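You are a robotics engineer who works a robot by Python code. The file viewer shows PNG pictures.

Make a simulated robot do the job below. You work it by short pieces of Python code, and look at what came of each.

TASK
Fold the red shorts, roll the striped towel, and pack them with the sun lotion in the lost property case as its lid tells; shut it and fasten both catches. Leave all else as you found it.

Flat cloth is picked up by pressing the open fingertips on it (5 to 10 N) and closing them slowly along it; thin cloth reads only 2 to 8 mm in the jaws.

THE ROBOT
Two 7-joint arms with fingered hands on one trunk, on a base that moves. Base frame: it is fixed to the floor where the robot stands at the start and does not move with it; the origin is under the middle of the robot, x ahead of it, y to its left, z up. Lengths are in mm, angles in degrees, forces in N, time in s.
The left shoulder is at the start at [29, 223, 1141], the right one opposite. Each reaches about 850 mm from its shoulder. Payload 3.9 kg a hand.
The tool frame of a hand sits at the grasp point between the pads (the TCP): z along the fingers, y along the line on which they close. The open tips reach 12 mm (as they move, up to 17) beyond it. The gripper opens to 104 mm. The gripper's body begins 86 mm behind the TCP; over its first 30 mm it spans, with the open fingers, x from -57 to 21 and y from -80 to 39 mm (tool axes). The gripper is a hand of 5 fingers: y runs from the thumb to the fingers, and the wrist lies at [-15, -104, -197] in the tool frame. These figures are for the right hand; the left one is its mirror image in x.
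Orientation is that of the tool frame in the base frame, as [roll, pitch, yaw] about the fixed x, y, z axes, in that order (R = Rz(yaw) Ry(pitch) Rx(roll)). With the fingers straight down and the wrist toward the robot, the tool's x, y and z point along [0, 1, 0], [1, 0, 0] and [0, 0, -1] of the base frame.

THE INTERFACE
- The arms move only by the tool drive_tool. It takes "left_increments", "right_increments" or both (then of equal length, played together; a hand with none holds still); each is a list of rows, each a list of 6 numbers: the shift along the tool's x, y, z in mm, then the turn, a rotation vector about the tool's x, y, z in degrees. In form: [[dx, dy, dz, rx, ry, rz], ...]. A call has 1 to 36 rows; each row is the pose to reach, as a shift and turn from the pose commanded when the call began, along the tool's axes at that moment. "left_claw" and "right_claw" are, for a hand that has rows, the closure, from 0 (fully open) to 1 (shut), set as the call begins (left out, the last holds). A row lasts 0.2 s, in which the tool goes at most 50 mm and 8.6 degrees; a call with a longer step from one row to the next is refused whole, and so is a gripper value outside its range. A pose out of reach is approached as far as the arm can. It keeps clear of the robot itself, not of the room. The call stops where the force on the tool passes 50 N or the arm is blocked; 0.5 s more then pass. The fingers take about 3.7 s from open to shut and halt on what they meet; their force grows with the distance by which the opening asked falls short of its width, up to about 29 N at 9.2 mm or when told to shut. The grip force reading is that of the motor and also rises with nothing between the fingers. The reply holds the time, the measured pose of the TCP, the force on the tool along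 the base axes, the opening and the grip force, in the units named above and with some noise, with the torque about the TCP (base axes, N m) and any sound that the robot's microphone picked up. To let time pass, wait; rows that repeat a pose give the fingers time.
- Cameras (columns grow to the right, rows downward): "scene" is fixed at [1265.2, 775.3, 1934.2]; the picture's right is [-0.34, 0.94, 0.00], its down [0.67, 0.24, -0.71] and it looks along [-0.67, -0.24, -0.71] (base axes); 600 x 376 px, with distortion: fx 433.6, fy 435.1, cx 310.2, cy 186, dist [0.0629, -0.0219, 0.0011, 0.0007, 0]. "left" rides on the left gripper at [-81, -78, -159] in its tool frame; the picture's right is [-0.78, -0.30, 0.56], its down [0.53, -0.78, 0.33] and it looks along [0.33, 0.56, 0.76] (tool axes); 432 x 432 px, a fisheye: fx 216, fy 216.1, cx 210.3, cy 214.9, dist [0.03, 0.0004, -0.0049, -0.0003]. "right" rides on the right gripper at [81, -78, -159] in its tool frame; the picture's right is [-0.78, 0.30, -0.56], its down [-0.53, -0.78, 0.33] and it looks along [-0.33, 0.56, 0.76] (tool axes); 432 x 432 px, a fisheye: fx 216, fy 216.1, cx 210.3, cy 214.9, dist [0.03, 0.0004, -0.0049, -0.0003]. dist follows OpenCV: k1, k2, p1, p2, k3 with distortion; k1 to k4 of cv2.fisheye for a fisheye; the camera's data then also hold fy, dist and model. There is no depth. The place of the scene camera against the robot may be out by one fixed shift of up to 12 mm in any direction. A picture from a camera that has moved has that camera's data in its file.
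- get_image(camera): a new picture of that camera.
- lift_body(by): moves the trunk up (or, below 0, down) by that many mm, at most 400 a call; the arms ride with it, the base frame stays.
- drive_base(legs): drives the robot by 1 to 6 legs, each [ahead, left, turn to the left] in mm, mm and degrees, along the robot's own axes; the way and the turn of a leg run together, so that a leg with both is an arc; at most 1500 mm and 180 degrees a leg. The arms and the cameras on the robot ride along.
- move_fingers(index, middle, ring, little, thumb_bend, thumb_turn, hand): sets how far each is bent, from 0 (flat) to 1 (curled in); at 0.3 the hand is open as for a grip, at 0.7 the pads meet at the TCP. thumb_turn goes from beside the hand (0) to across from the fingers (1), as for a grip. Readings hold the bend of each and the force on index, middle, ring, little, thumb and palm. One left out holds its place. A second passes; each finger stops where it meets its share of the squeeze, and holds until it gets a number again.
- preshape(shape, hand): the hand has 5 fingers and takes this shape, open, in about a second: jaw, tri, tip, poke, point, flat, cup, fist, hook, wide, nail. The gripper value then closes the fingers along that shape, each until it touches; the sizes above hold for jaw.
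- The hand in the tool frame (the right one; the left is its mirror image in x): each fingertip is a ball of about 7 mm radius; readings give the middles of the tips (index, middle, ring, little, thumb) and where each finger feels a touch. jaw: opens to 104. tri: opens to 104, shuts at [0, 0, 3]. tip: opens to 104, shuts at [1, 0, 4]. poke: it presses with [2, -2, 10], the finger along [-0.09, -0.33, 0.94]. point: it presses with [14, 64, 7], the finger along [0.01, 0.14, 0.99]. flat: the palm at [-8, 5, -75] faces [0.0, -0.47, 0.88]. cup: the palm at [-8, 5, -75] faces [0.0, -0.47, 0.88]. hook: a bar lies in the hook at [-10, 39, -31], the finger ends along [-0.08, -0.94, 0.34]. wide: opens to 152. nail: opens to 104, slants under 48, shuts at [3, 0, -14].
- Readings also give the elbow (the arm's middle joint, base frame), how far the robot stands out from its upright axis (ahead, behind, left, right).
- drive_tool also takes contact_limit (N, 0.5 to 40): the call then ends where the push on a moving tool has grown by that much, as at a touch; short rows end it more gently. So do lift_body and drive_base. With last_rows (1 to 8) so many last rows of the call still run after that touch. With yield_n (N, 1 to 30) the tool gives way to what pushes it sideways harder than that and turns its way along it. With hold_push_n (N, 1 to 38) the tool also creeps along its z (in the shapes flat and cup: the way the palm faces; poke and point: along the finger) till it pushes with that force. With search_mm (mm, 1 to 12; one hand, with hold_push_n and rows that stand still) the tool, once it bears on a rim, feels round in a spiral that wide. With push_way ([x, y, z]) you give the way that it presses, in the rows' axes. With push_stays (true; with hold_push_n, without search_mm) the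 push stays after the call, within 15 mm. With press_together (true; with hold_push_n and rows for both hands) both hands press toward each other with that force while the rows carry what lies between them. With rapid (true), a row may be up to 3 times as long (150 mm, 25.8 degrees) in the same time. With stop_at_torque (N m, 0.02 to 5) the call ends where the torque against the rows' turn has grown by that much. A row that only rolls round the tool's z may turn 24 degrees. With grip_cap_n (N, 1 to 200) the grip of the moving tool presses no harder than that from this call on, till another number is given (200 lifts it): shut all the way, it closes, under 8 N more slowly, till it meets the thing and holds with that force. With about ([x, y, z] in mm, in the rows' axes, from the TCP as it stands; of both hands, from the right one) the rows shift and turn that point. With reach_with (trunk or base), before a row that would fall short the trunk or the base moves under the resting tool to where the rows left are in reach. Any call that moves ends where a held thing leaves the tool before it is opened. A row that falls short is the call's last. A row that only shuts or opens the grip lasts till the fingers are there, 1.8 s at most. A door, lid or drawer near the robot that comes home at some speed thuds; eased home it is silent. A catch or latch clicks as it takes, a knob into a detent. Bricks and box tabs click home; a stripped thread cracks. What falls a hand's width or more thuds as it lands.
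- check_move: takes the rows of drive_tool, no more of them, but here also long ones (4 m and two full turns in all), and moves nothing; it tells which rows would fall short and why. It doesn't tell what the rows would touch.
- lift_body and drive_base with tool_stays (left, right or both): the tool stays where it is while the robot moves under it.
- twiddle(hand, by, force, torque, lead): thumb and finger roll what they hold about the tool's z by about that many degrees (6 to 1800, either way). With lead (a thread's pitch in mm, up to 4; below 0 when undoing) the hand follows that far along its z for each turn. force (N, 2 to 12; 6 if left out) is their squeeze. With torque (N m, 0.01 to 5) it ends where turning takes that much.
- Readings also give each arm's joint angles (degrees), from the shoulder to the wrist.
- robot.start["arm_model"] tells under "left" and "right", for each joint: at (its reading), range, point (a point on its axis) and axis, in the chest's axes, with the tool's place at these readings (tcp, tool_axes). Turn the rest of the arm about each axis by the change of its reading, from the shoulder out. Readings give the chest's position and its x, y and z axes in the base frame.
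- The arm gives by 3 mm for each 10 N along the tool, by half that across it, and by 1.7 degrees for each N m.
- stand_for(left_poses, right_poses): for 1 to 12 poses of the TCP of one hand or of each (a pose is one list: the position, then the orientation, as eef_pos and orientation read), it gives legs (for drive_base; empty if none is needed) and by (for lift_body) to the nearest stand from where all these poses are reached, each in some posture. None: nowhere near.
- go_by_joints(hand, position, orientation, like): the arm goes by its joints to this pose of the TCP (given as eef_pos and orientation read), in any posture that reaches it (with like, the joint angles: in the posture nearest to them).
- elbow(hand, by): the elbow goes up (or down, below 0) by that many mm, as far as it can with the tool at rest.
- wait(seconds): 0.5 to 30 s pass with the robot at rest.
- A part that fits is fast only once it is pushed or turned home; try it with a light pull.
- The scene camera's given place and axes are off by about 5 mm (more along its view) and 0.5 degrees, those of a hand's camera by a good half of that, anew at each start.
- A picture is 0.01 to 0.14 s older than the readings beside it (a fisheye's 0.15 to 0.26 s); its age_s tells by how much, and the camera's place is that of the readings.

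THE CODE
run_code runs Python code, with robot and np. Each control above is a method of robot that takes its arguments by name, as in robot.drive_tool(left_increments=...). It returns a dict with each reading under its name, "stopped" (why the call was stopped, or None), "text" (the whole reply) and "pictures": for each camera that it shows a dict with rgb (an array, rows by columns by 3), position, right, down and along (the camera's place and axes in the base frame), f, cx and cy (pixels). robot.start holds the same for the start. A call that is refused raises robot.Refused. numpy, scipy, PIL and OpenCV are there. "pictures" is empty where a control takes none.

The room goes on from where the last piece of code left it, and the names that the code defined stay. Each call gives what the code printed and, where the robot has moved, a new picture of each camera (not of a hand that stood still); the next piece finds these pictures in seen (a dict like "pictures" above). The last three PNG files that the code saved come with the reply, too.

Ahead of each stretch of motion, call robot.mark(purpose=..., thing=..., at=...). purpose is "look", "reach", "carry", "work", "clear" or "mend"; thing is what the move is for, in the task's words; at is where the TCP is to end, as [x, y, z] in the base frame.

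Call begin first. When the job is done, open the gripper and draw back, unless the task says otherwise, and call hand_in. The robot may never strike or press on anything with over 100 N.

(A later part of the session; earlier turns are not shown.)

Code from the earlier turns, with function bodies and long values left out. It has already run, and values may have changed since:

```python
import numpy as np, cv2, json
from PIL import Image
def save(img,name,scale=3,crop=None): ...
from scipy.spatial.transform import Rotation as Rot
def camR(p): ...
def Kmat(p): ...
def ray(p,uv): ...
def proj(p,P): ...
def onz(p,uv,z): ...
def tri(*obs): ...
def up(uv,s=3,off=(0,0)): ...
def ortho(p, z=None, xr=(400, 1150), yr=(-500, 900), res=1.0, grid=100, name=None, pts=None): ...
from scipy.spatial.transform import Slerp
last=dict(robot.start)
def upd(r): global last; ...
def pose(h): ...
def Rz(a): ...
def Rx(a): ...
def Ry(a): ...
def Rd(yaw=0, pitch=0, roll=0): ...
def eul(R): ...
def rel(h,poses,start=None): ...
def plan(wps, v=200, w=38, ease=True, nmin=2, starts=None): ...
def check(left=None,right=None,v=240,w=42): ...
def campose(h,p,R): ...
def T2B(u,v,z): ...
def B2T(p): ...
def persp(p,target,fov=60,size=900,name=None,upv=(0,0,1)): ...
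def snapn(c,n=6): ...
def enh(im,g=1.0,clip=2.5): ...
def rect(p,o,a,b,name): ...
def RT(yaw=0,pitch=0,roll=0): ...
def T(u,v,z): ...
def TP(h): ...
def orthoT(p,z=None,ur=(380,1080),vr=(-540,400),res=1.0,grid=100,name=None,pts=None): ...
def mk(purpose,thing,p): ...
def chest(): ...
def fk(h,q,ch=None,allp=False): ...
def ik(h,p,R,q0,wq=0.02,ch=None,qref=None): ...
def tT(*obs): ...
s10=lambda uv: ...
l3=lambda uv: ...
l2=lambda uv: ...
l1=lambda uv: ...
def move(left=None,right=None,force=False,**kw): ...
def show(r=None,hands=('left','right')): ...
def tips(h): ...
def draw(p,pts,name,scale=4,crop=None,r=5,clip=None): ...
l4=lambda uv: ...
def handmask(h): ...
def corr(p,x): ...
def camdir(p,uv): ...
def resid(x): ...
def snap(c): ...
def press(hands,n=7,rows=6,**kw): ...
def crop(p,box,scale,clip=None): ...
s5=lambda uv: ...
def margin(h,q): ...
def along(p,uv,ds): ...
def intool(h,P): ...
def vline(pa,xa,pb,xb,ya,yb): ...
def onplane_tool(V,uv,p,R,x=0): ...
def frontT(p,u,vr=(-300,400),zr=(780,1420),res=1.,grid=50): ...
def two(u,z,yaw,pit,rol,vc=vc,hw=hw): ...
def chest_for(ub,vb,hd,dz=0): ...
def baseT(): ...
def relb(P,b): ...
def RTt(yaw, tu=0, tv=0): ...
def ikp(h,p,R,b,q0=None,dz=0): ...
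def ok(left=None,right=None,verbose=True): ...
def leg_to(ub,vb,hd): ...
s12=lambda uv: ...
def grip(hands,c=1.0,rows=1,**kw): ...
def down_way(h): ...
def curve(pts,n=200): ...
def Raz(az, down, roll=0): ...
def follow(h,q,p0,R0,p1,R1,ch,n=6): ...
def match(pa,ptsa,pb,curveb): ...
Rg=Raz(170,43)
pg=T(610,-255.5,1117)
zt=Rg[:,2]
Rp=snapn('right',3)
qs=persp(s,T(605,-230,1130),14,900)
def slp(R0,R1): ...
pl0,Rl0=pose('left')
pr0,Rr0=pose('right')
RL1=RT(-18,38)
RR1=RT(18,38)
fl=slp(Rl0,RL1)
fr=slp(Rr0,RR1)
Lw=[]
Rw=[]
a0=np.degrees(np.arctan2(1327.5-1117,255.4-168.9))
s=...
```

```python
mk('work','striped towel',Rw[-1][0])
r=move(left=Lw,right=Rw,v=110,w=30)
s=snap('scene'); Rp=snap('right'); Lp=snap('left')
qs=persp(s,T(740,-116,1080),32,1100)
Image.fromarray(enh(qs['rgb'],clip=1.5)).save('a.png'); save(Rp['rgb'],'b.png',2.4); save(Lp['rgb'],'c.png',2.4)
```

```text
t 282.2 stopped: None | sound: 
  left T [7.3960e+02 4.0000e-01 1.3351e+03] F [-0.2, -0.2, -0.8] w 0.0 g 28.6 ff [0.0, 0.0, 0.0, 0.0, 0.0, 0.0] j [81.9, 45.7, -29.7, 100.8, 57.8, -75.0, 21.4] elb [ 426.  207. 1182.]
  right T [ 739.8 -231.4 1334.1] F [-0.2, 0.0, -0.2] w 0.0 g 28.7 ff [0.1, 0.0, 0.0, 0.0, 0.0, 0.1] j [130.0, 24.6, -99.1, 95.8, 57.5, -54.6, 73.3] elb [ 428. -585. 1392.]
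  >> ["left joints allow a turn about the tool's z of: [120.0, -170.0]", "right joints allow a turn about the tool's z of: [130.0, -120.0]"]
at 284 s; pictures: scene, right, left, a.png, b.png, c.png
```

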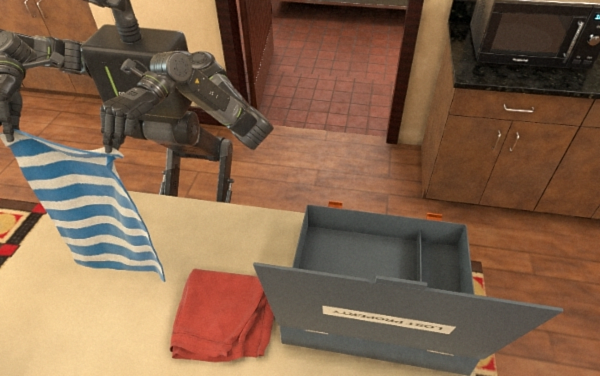

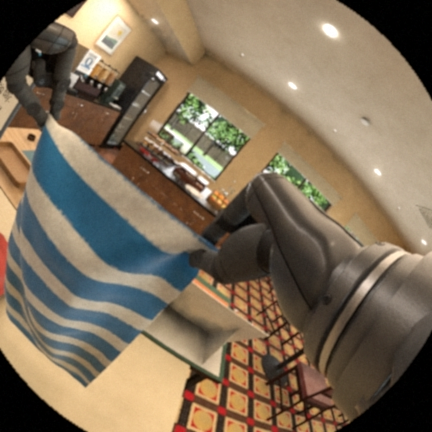

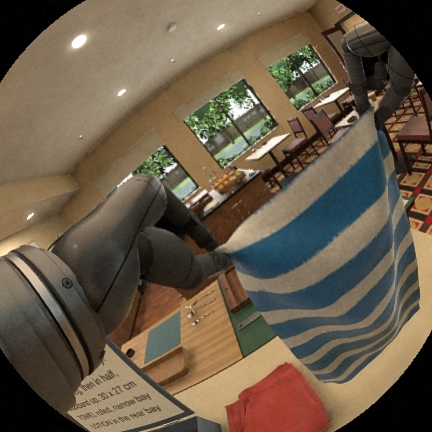

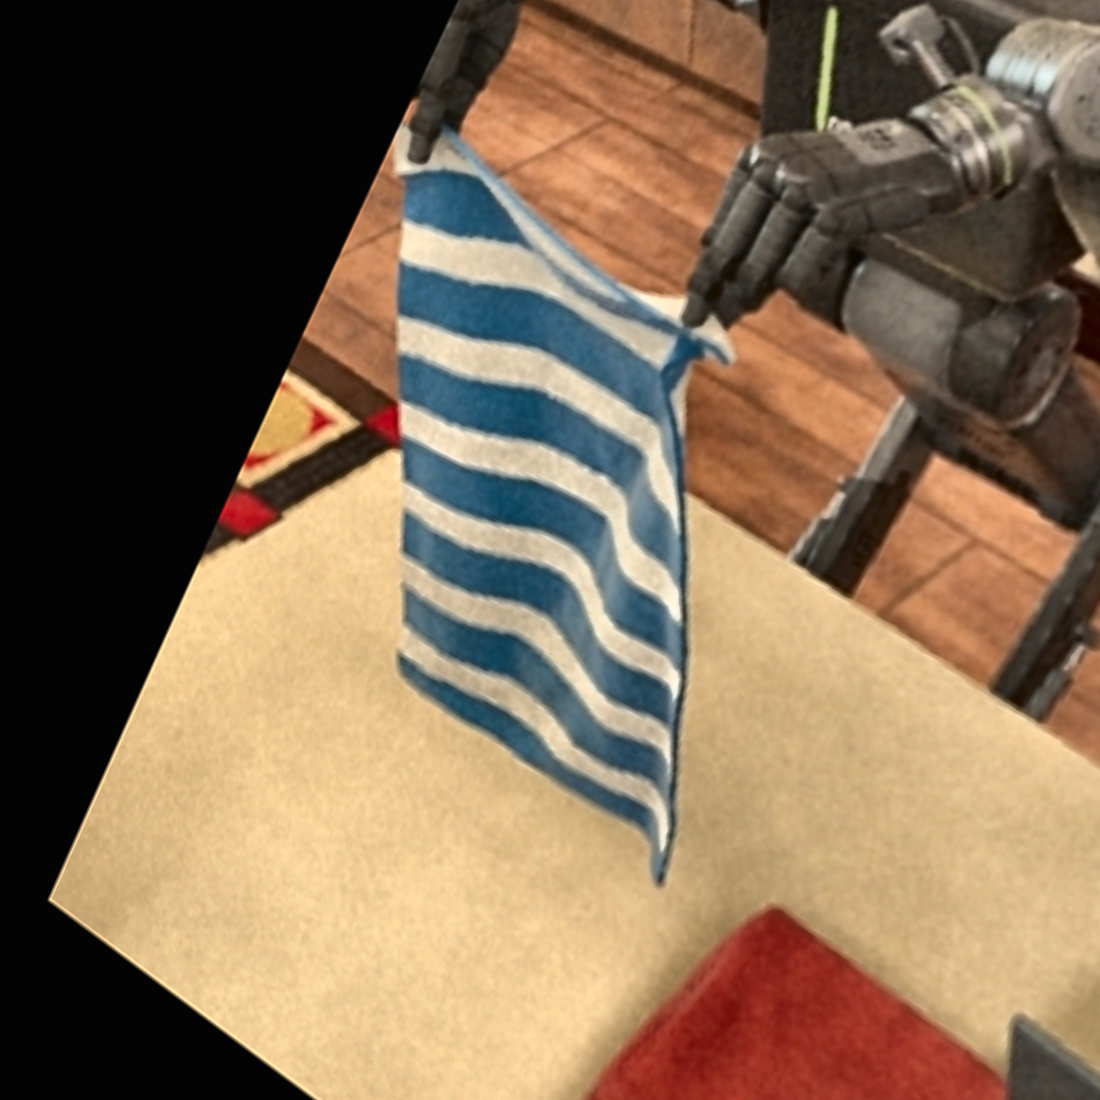

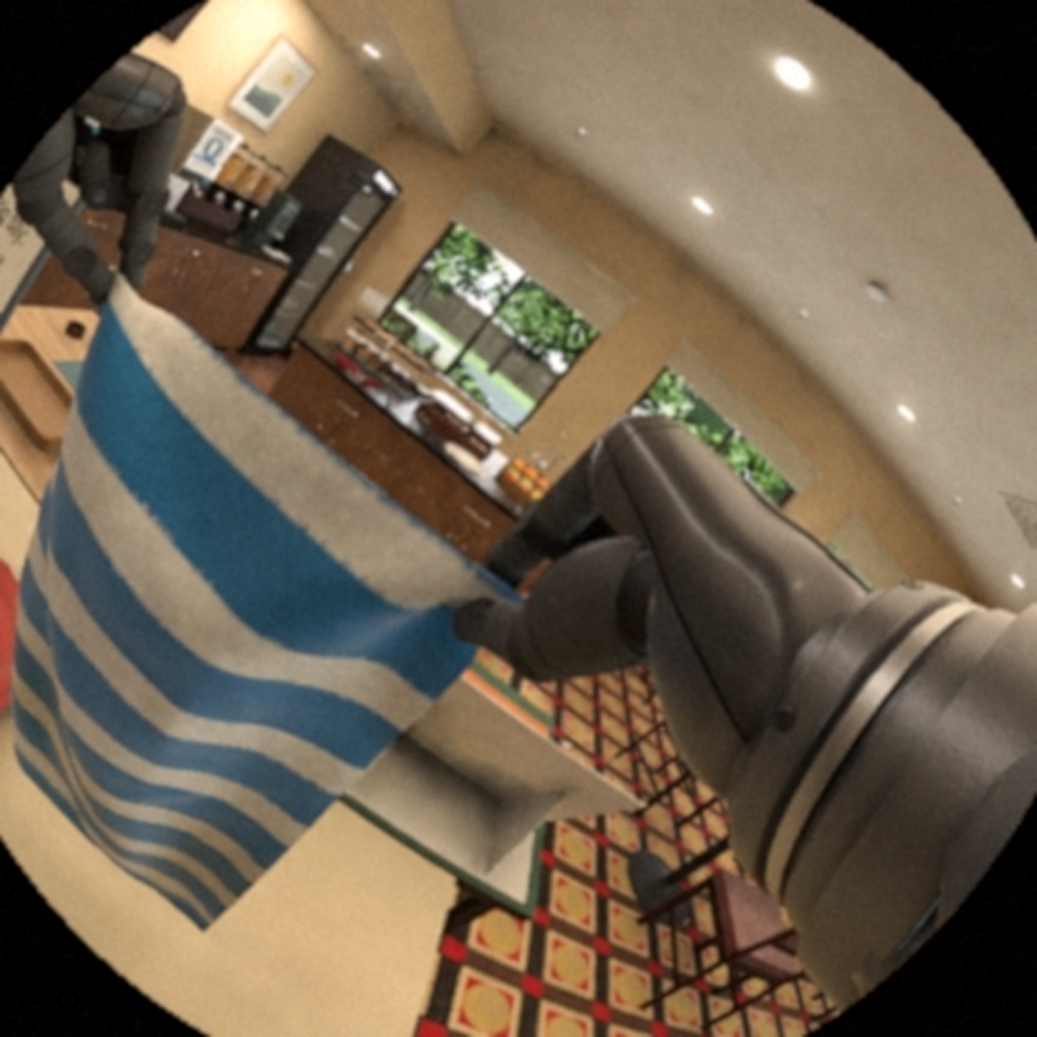

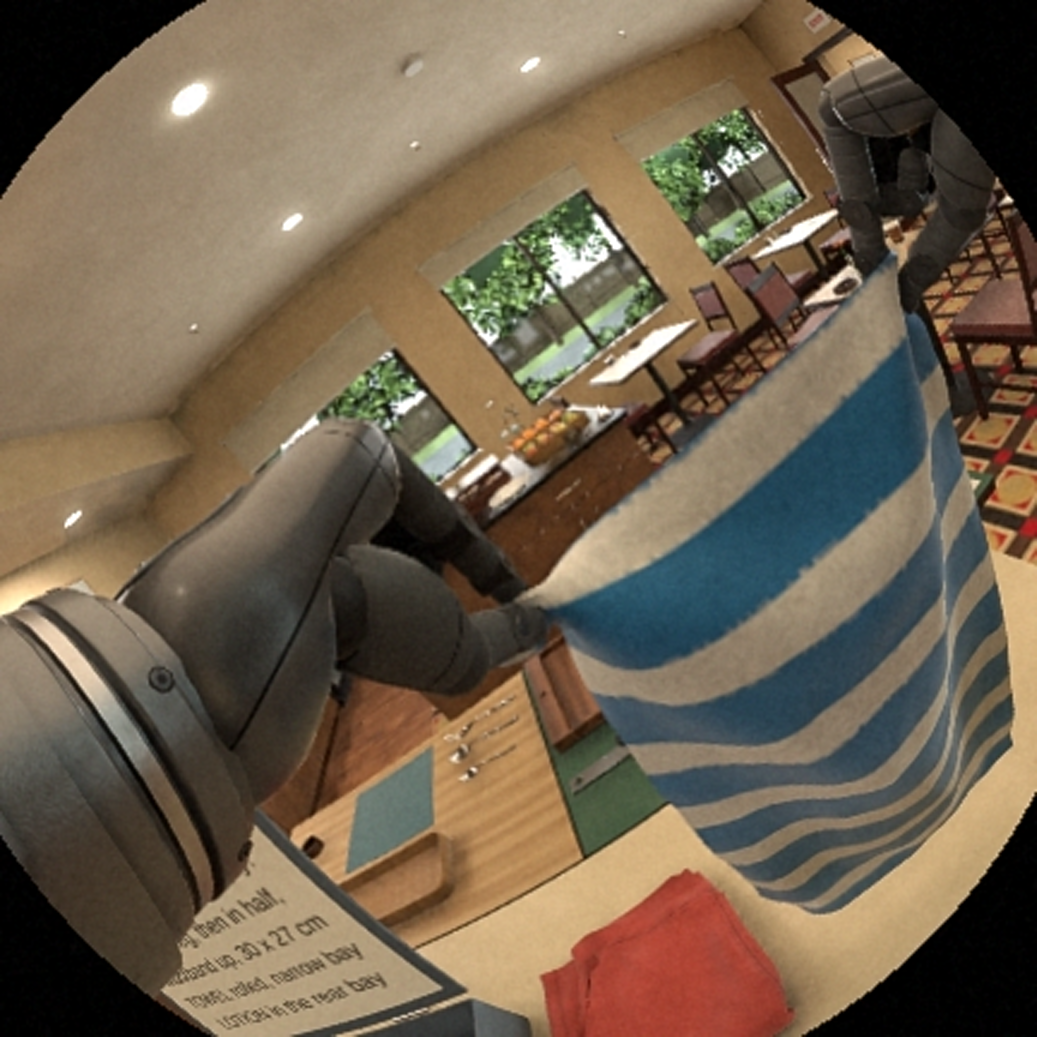

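```python
print('C3',tT((qs,(398,665)),(Rp,up((205,928),2.4)),(Lp,up((1012,745),2.4))))
for z in (860,880,900): print(B2T(onz(qs,(660,885),z)).round(), B2T(onz(qs,(640,830),z)).round())
print('R edge w2',tT((qs,(402,222)),(Rp,up((435,697),2.4))))
S=snapn('scene',8)
o=orthoT(S,803,(380,1080),(-460,420),1.0,50); Image.fromarray(o).save('a.png')
# table far edge and the things beyond it, from the left camera
o=orthoT(Lp,803,(700,1400),(-600,300),1.0,50); Image.fromarray(o).save('b.png')
```

```text
C3 (array([ 752.1, -257. ,  868.4]), [9.9, 7.0, 8.1])
[757.  12. 860.] [733. -31. 860.]
[769.  22. 880.] [745. -20. 880.]
[780.  32. 900.] [757.  -9. 900.]
R edge w2 (array([ 746.7, -242.6, 1277.5]), [2.2, 2.2])
at 285 s; pictures: a.png, b.png
```

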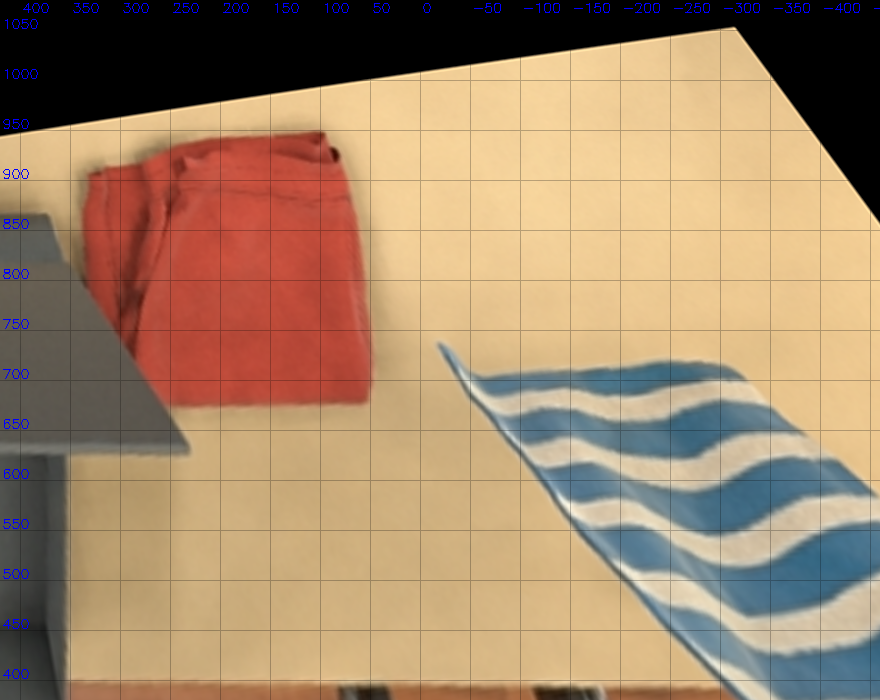

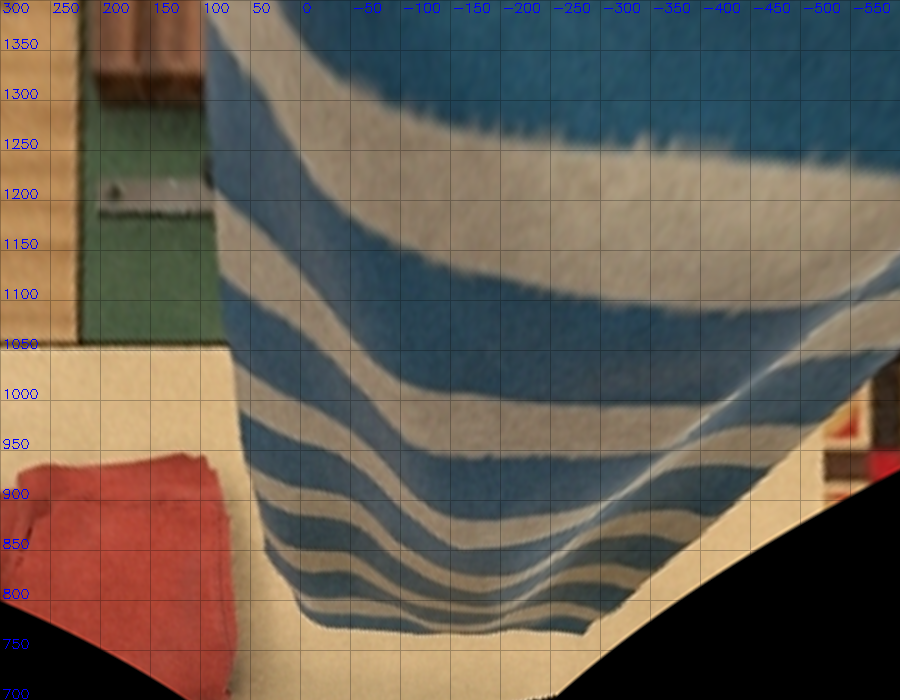

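```python
mk('work','striped towel',pose('right')[0])
r=upd(robot.drive_base(legs=[leg_to(216,-116,0)],tool_stays='both')); show(r); print(baseT())
def pair(u,z,pit,yaw=18,vc=-116,hw=117): return (T(u,vc+hw,z),RT(-yaw,pit)),(T(u,vc-hw,z),RT(yaw,pit))
path=[(900,1325,42),(1010,1305,46),(1022,1285,46),(1012,1266,45),(900,1165,38),(760,1035,28),(640,920,20),(590,868,15)]
Lw=[pair(*a)[0] for a in path]; Rw=[pair(*a)[1] for a in path]
ok(left=Lw,right=Rw)
```

```text
t 288.4 stopped: None | sound: 
  left T [ 740.8   -4.4 1335.7] F [-0.3, -0.1, -0.9] w 0.0 g 29.1 ff [0.1, 0.1, 0.0, 0.1, 0.1, 0.0] j [87.6, 32.5, -37.8, 110.9, 45.8, -86.3, 39.2] elb [ 515.  272. 1200.]
  right T [ 740.4 -236.  1334.6] F [0.1, 0.0, -0.2] w 0.0 g 28.8 ff [0.1, 0.1, 0.1, 0.0, 0.0, 0.0] j [134.6, 47.8, -100.1, 111.0, 63.5, -52.5, 63.6] elb [ 405. -569. 1361.]
(np.float64(213.9), np.float64(-117.4), -0.1)
19 rows: every row is in reach
at 289 s; pictures: scene, right, left
```

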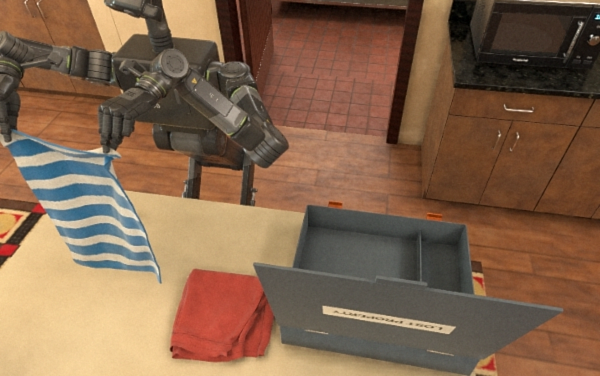

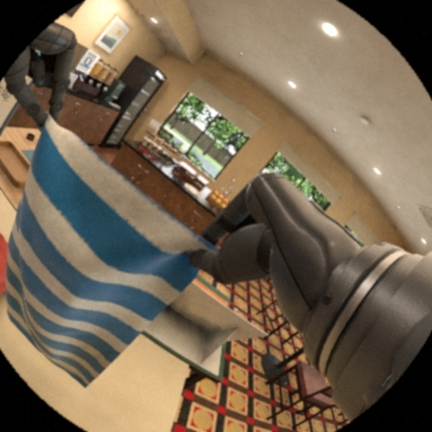

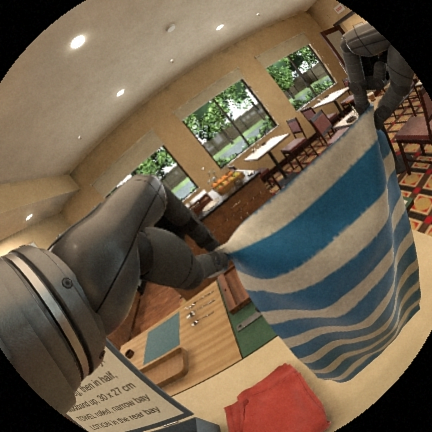

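```python
path=[(880,1322,42),(1015,1288,45)]
Lw=[pair(*a,vc=-119)[0] for a in path]; Rw=[pair(*a,vc=-119)[1] for a in path]
mk('work','striped towel',Rw[-1][0])
r=move(left=Lw,right=Rw,v=120)
s=snap('scene'); Rp=snap('right'); Lp=snap('left')
save(Rp['rgb'],'b.png',2.0); save(Lp['rgb'],'c.png',2.0)
```

```text
t 293.4 stopped: None | sound: 
  left T [ 1.0165e+03 -5.0000e-01  1.2869e+03] F [-0.1, 0.0, -0.6] w 0.0 g 28.7 ff [0.0, 0.0, 0.1, 0.0, 0.0, 0.0] j [90.8, 11.1, -41.4, 42.3, 46.7, -37.8, 2.9] elb [ 556.  156. 1215.]
  right T [1015.8 -234.6 1287.8] F [-0.2, -0.1, 0.0] w 0.0 g 28.7 ff [0.0, 0.0, 0.0, 0.1, 0.0, 0.0] j [109.6, 17.5, -100.0, 42.2, 85.3, -19.3, 19.3] elb [ 535. -420. 1299.]
  >> ["left joints allow a turn about the tool's z of: [10.0, -60.0]", "right joints allow a turn about the tool's z of: [0.0, 0.0]"]
at 295 s; pictures: scene, right, left, b.png, c.png
```

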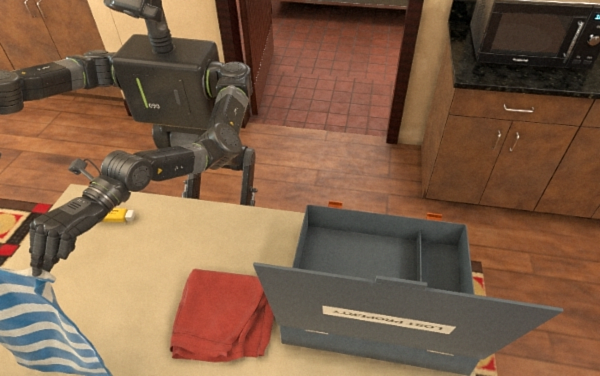

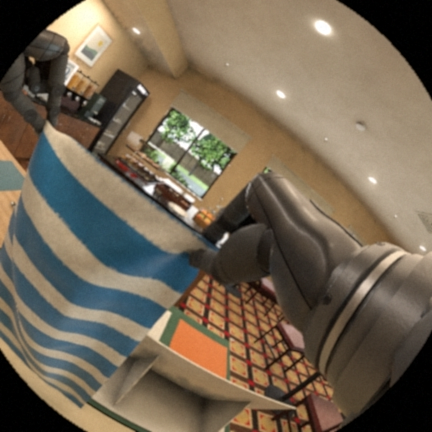

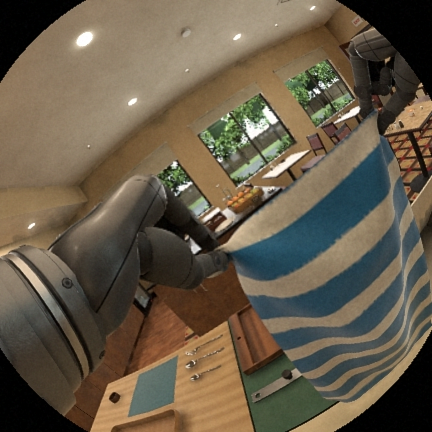

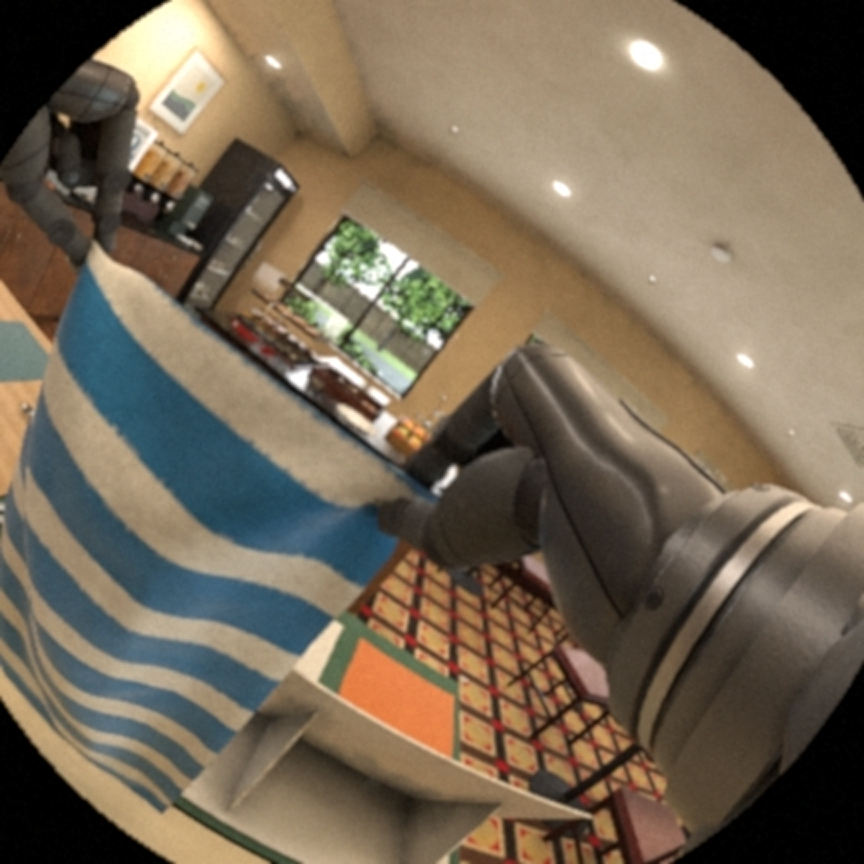

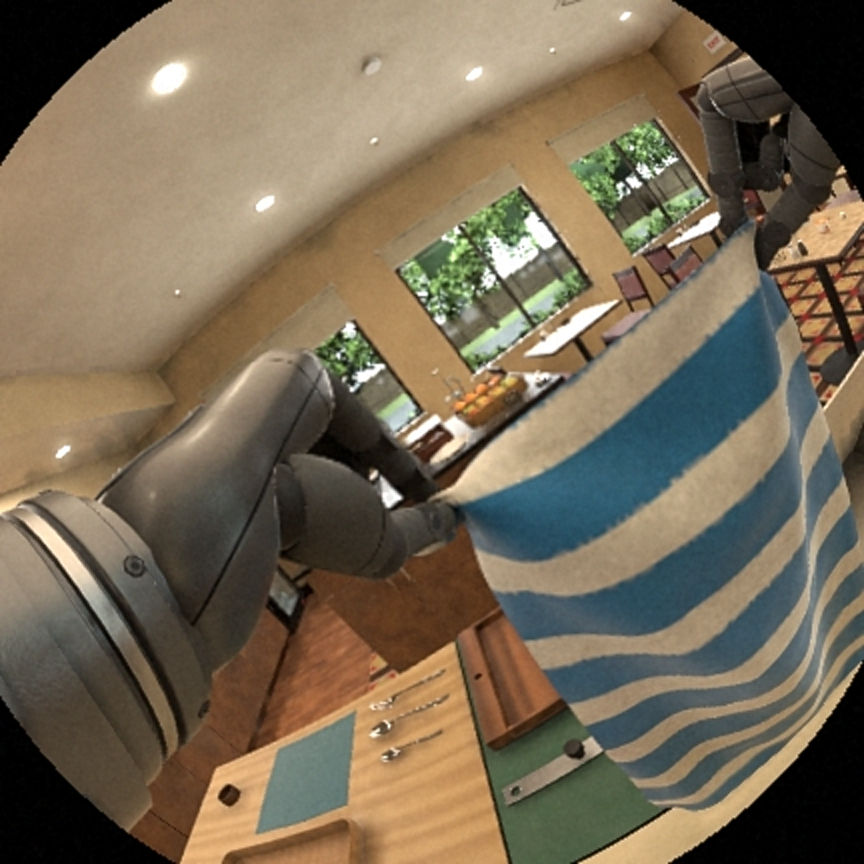

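```python
path=[(988,1264,44),(935,1222,41),(850,1142,35),(750,1042,28),(635,928,20)]
Lw=[pair(*a,vc=-118)[0] for a in path]; Rw=[pair(*a,vc=-118)[1] for a in path]
mk('work','striped towel',Rw[-1][0])
r=move(left=Lw,right=Rw,v=140)
S=snapn('scene',8); Rp=snapn('right',3); Lp=snapn('left',3)
o=orthoT(S,805,(480,1080),(-400,200),0.6,50); Image.fromarray(o).save('a.png')
save(Rp['rgb'],'b.png',2.0); save(Lp['rgb'],'c.png',2.0)
```

```text
t 301.1 stopped: None | sound: 
  left T [6.346e+02 8.000e-01 9.287e+02] F [0.0, 0.2, -0.4] w 0.0 g 28.7 ff [0.0, 0.0, 0.0, 0.0, 0.0, 0.0] j [30.2, 46.3, -50.3, 134.7, 11.1, -69.5, 51.3] elb [ 358.  332. 1000.]
  right T [ 636.4 -233.1  927.2] F [0.2, -0.1, -0.7] w 0.0 g 29.0 ff [0.1, 0.0, 0.0, 0.1, 0.0, 0.1] j [82.5, 52.3, -109.9, 134.3, 6.2, -63.6, 91.7] elb [ 444. -588. 1162.]
  >> ["left joints allow a turn about the tool's z of: [290.0, -80.0]", "right joints allow a turn about the tool's z of: [90.0, -60.0]"]
at 301 s; pictures: scene, right, left, a.png, b.png, c.png
```

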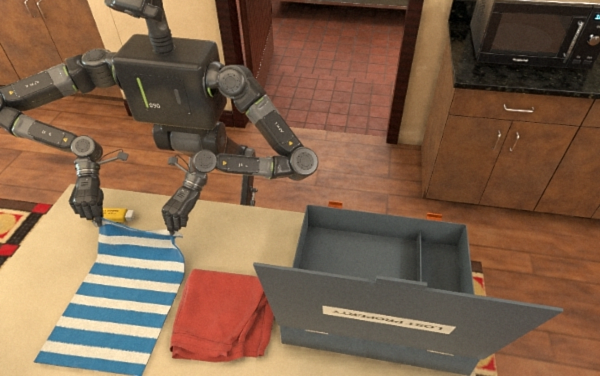

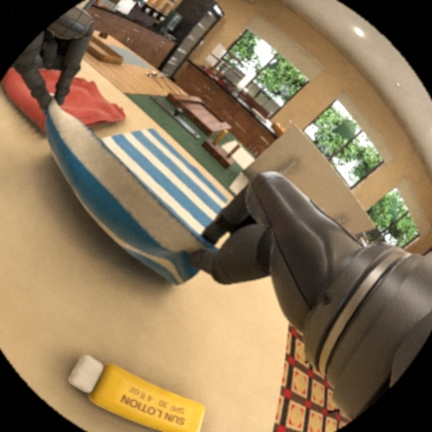

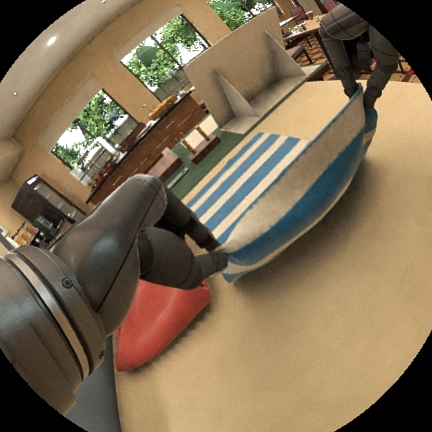

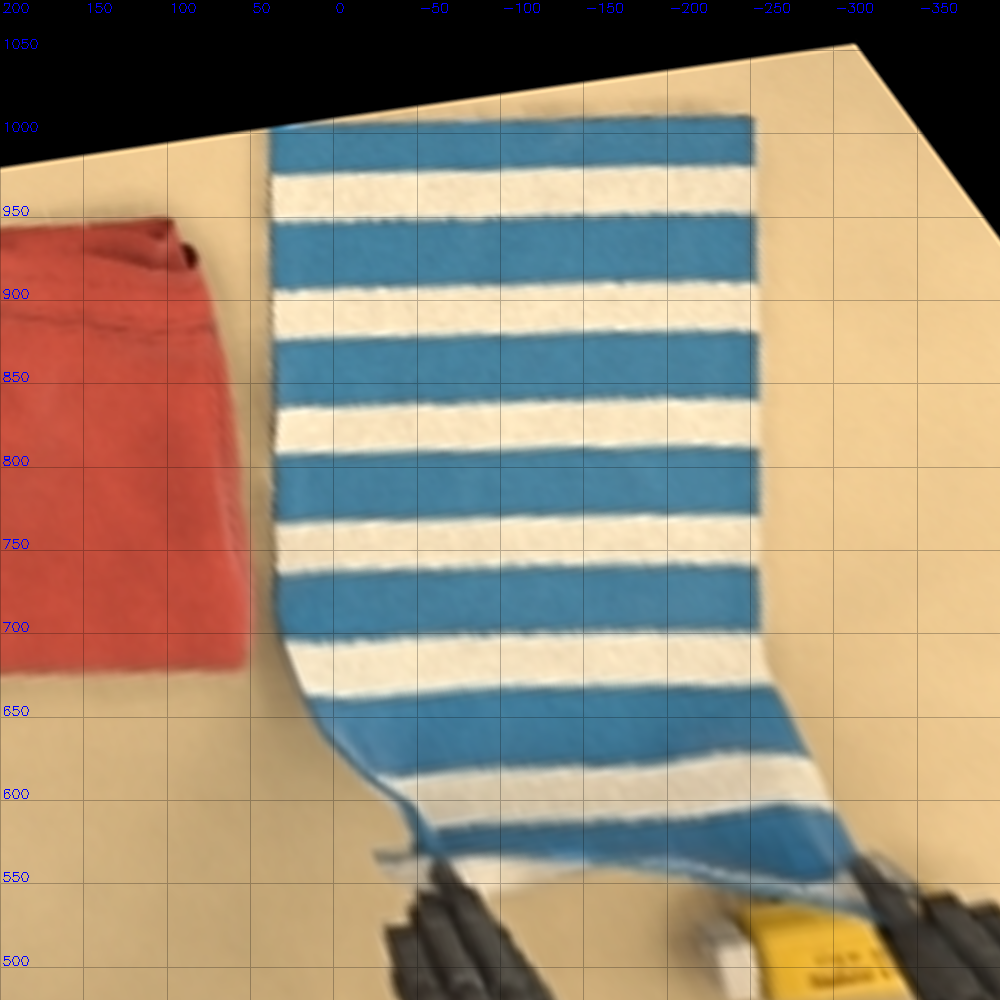

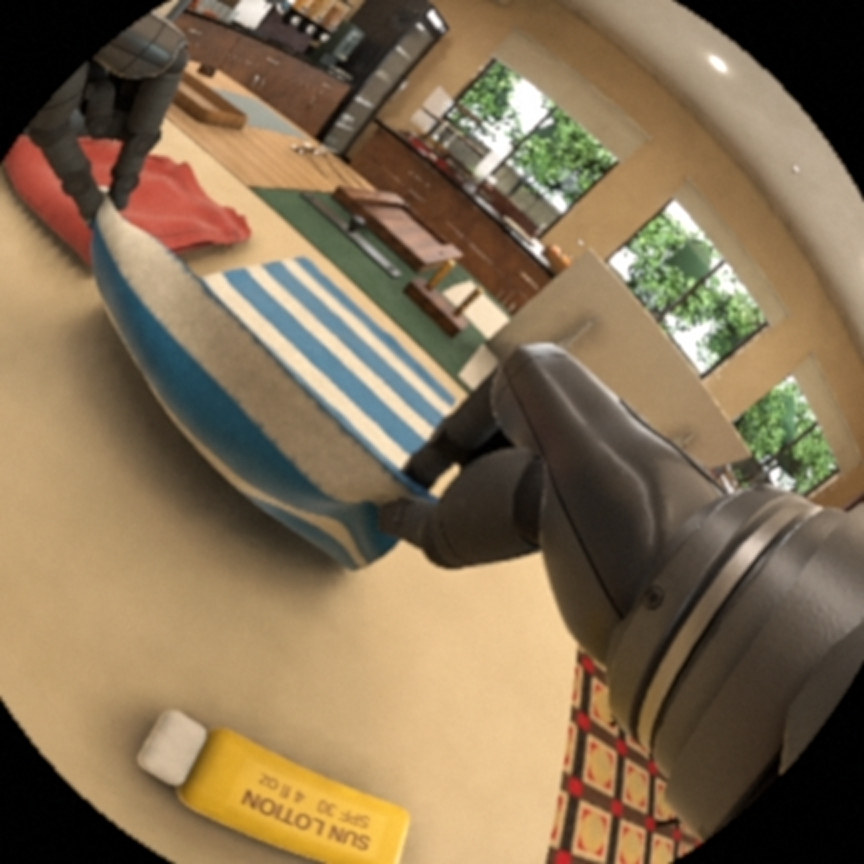

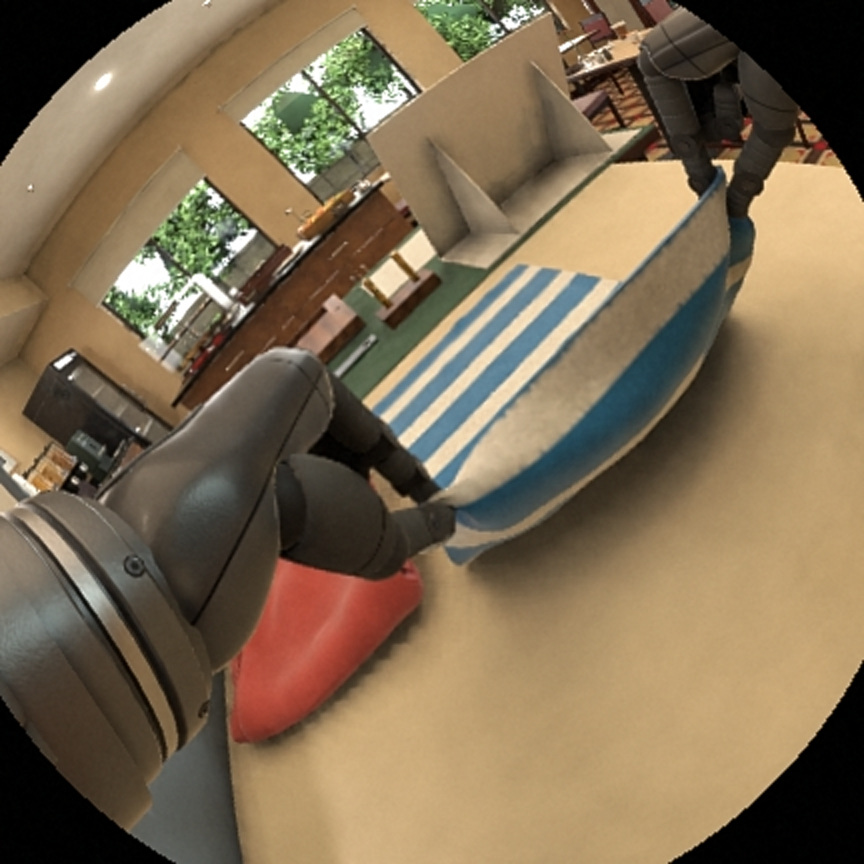

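```python
path=[(607,888,12),(598,862,0),(610,842,-14),(628,828,-24)]
Lw=[pair(*a,vc=-116,hw=118)[0] for a in path]; Rw=[pair(*a,vc=-116,hw=118)[1] for a in path]
mk('work','striped towel',Rw[-1][0])
r=move(left=Lw,right=Rw,v=90,w=28)
S=snapn('scene',8); Rp=snapn('right',3); Lp=snapn('left',3)
q=persp(S,T(630,-110,820),16,1000); Image.fromarray(enh(q['rgb'],clip=1.5)).save('a.png')
save(Rp['rgb'],'b.png',2.4); save(Lp['rgb'],'c.png',2.4)
```

```text
t 304.1 stopped: None | sound: 
  left T [629.3   2.1 827.5] F [-0.3, 0.0, 0.1] w 0.0 g 29.5 ff [0.0, 0.0, 0.0, 0.0, 0.0, 0.1] j [43.6, 30.5, -54.9, 103.5, 43.8, -92.5, 36.4] elb [436. 258. 994.]
  right T [ 628.6 -234.1  828. ] F [-0.4, 0.0, -0.1] w 0.0 g 28.9 ff [0.1, 0.1, 0.0, 0.1, 0.0, 0.0] j [88.2, 33.9, -113.8, 103.2, 68.9, -58.7, 59.4] elb [ 514. -508. 1178.]
  >> ["left joints allow a turn about the tool's z of: [140.0, -150.0]", "right joints allow a turn about the tool's z of: [150.0, -140.0]"]
at 304 s; pictures: scene, right, left, a.png, b.png, c.png
```

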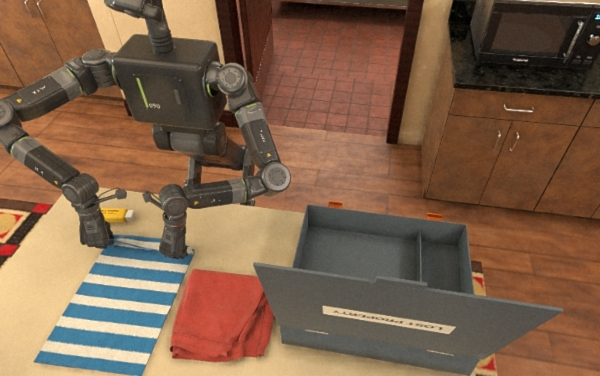

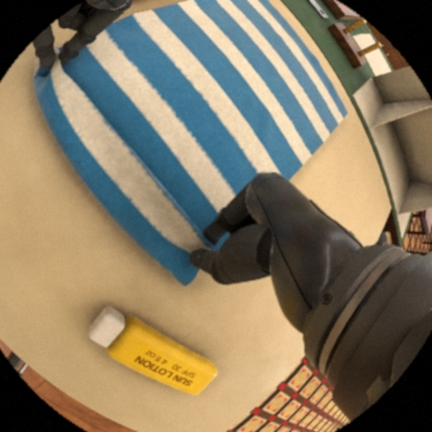

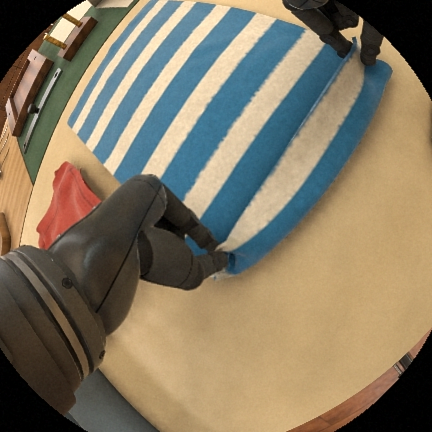

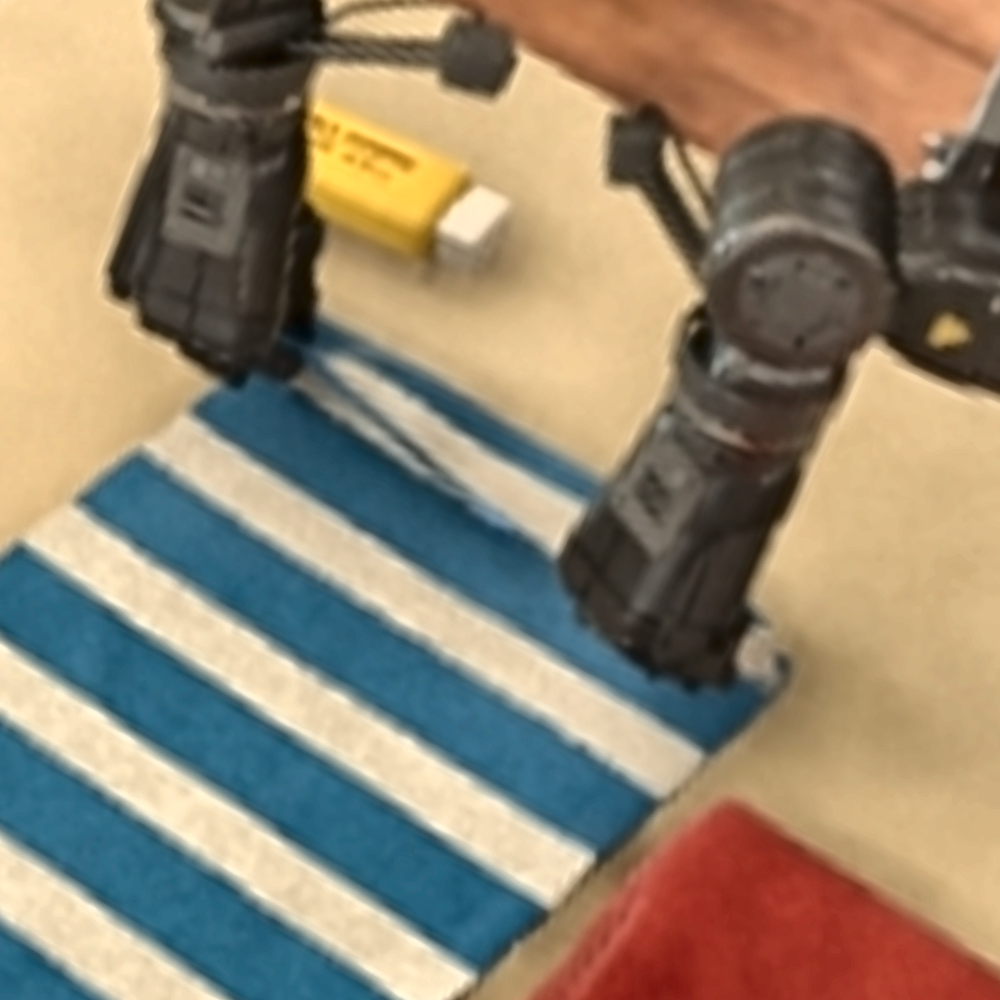

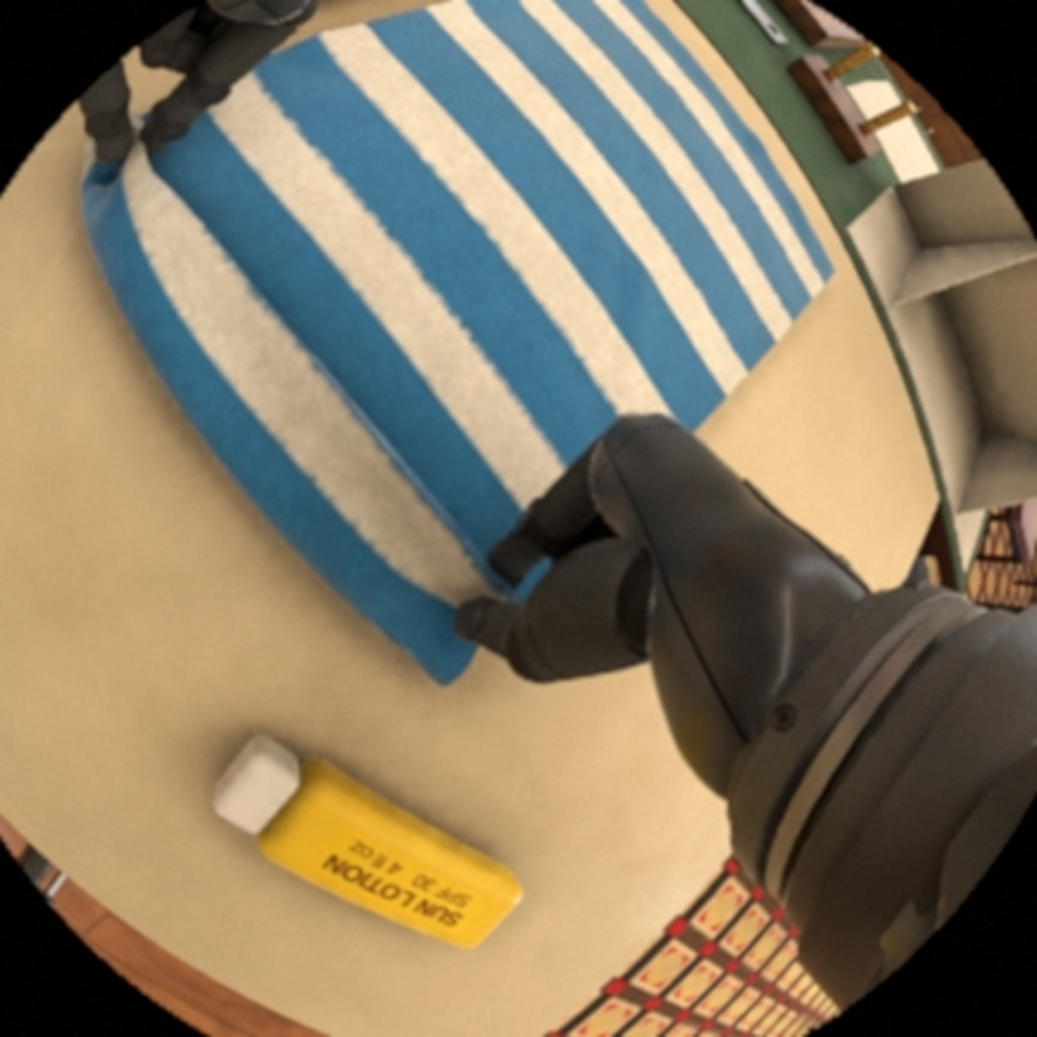

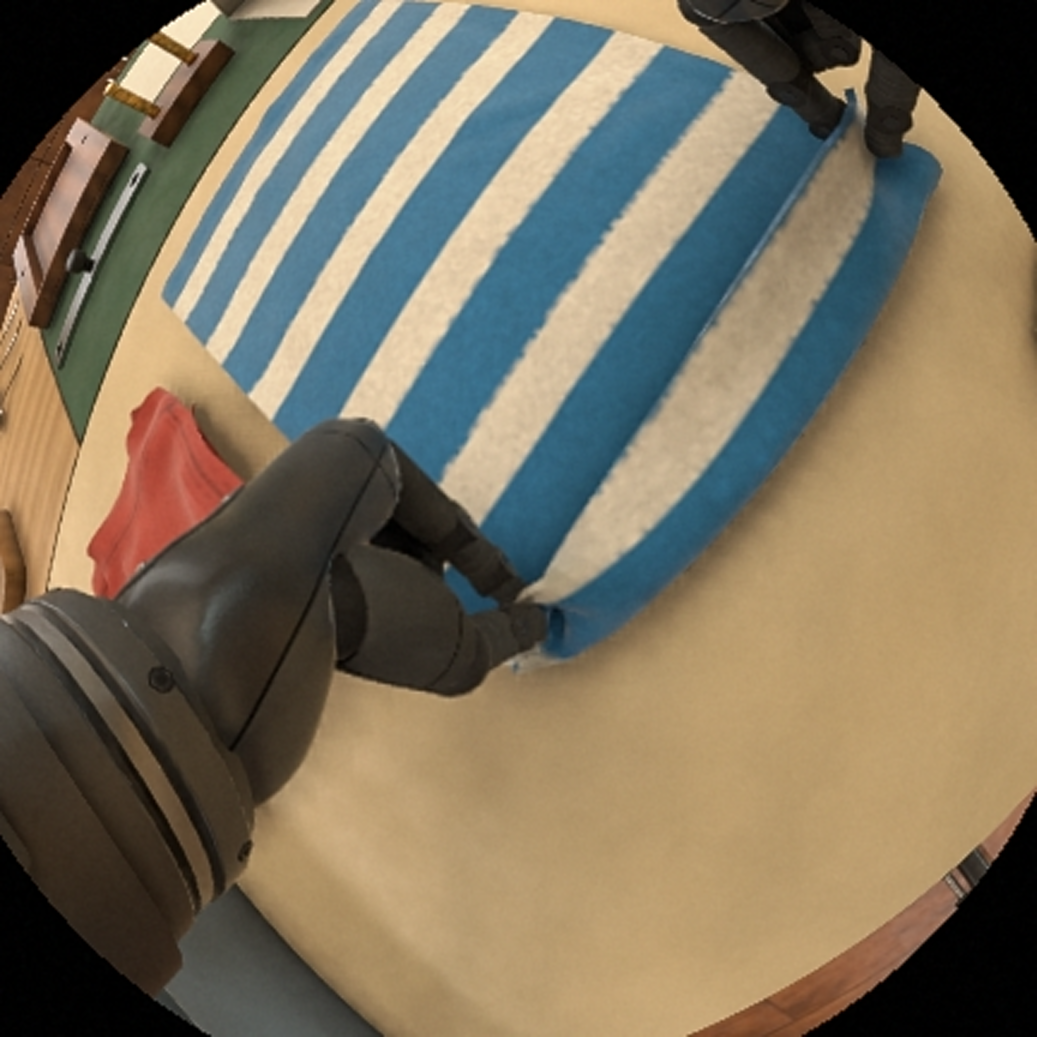

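```python
o1=orthoT(Rp,820,(540,720),(-300,80),0.38,20); o2=orthoT(Lp,820,(540,720),(-300,80),0.38,20)
Image.fromarray(np.vstack([o1,o2])).save('a.png')
# heights of the white/blue line on the flap, by matching the two hand cameras along v
ql=persp(Lp,T(620,-116,815),75,1000); qr=persp(Rp,T(620,-116,815),75,1000)
Image.fromarray(ql['rgb']).save('b.png'); Image.fromarray(qr['rgb']).save('c.png')
```

```text
at 304 s; pictures: a.png, b.png, c.png
```

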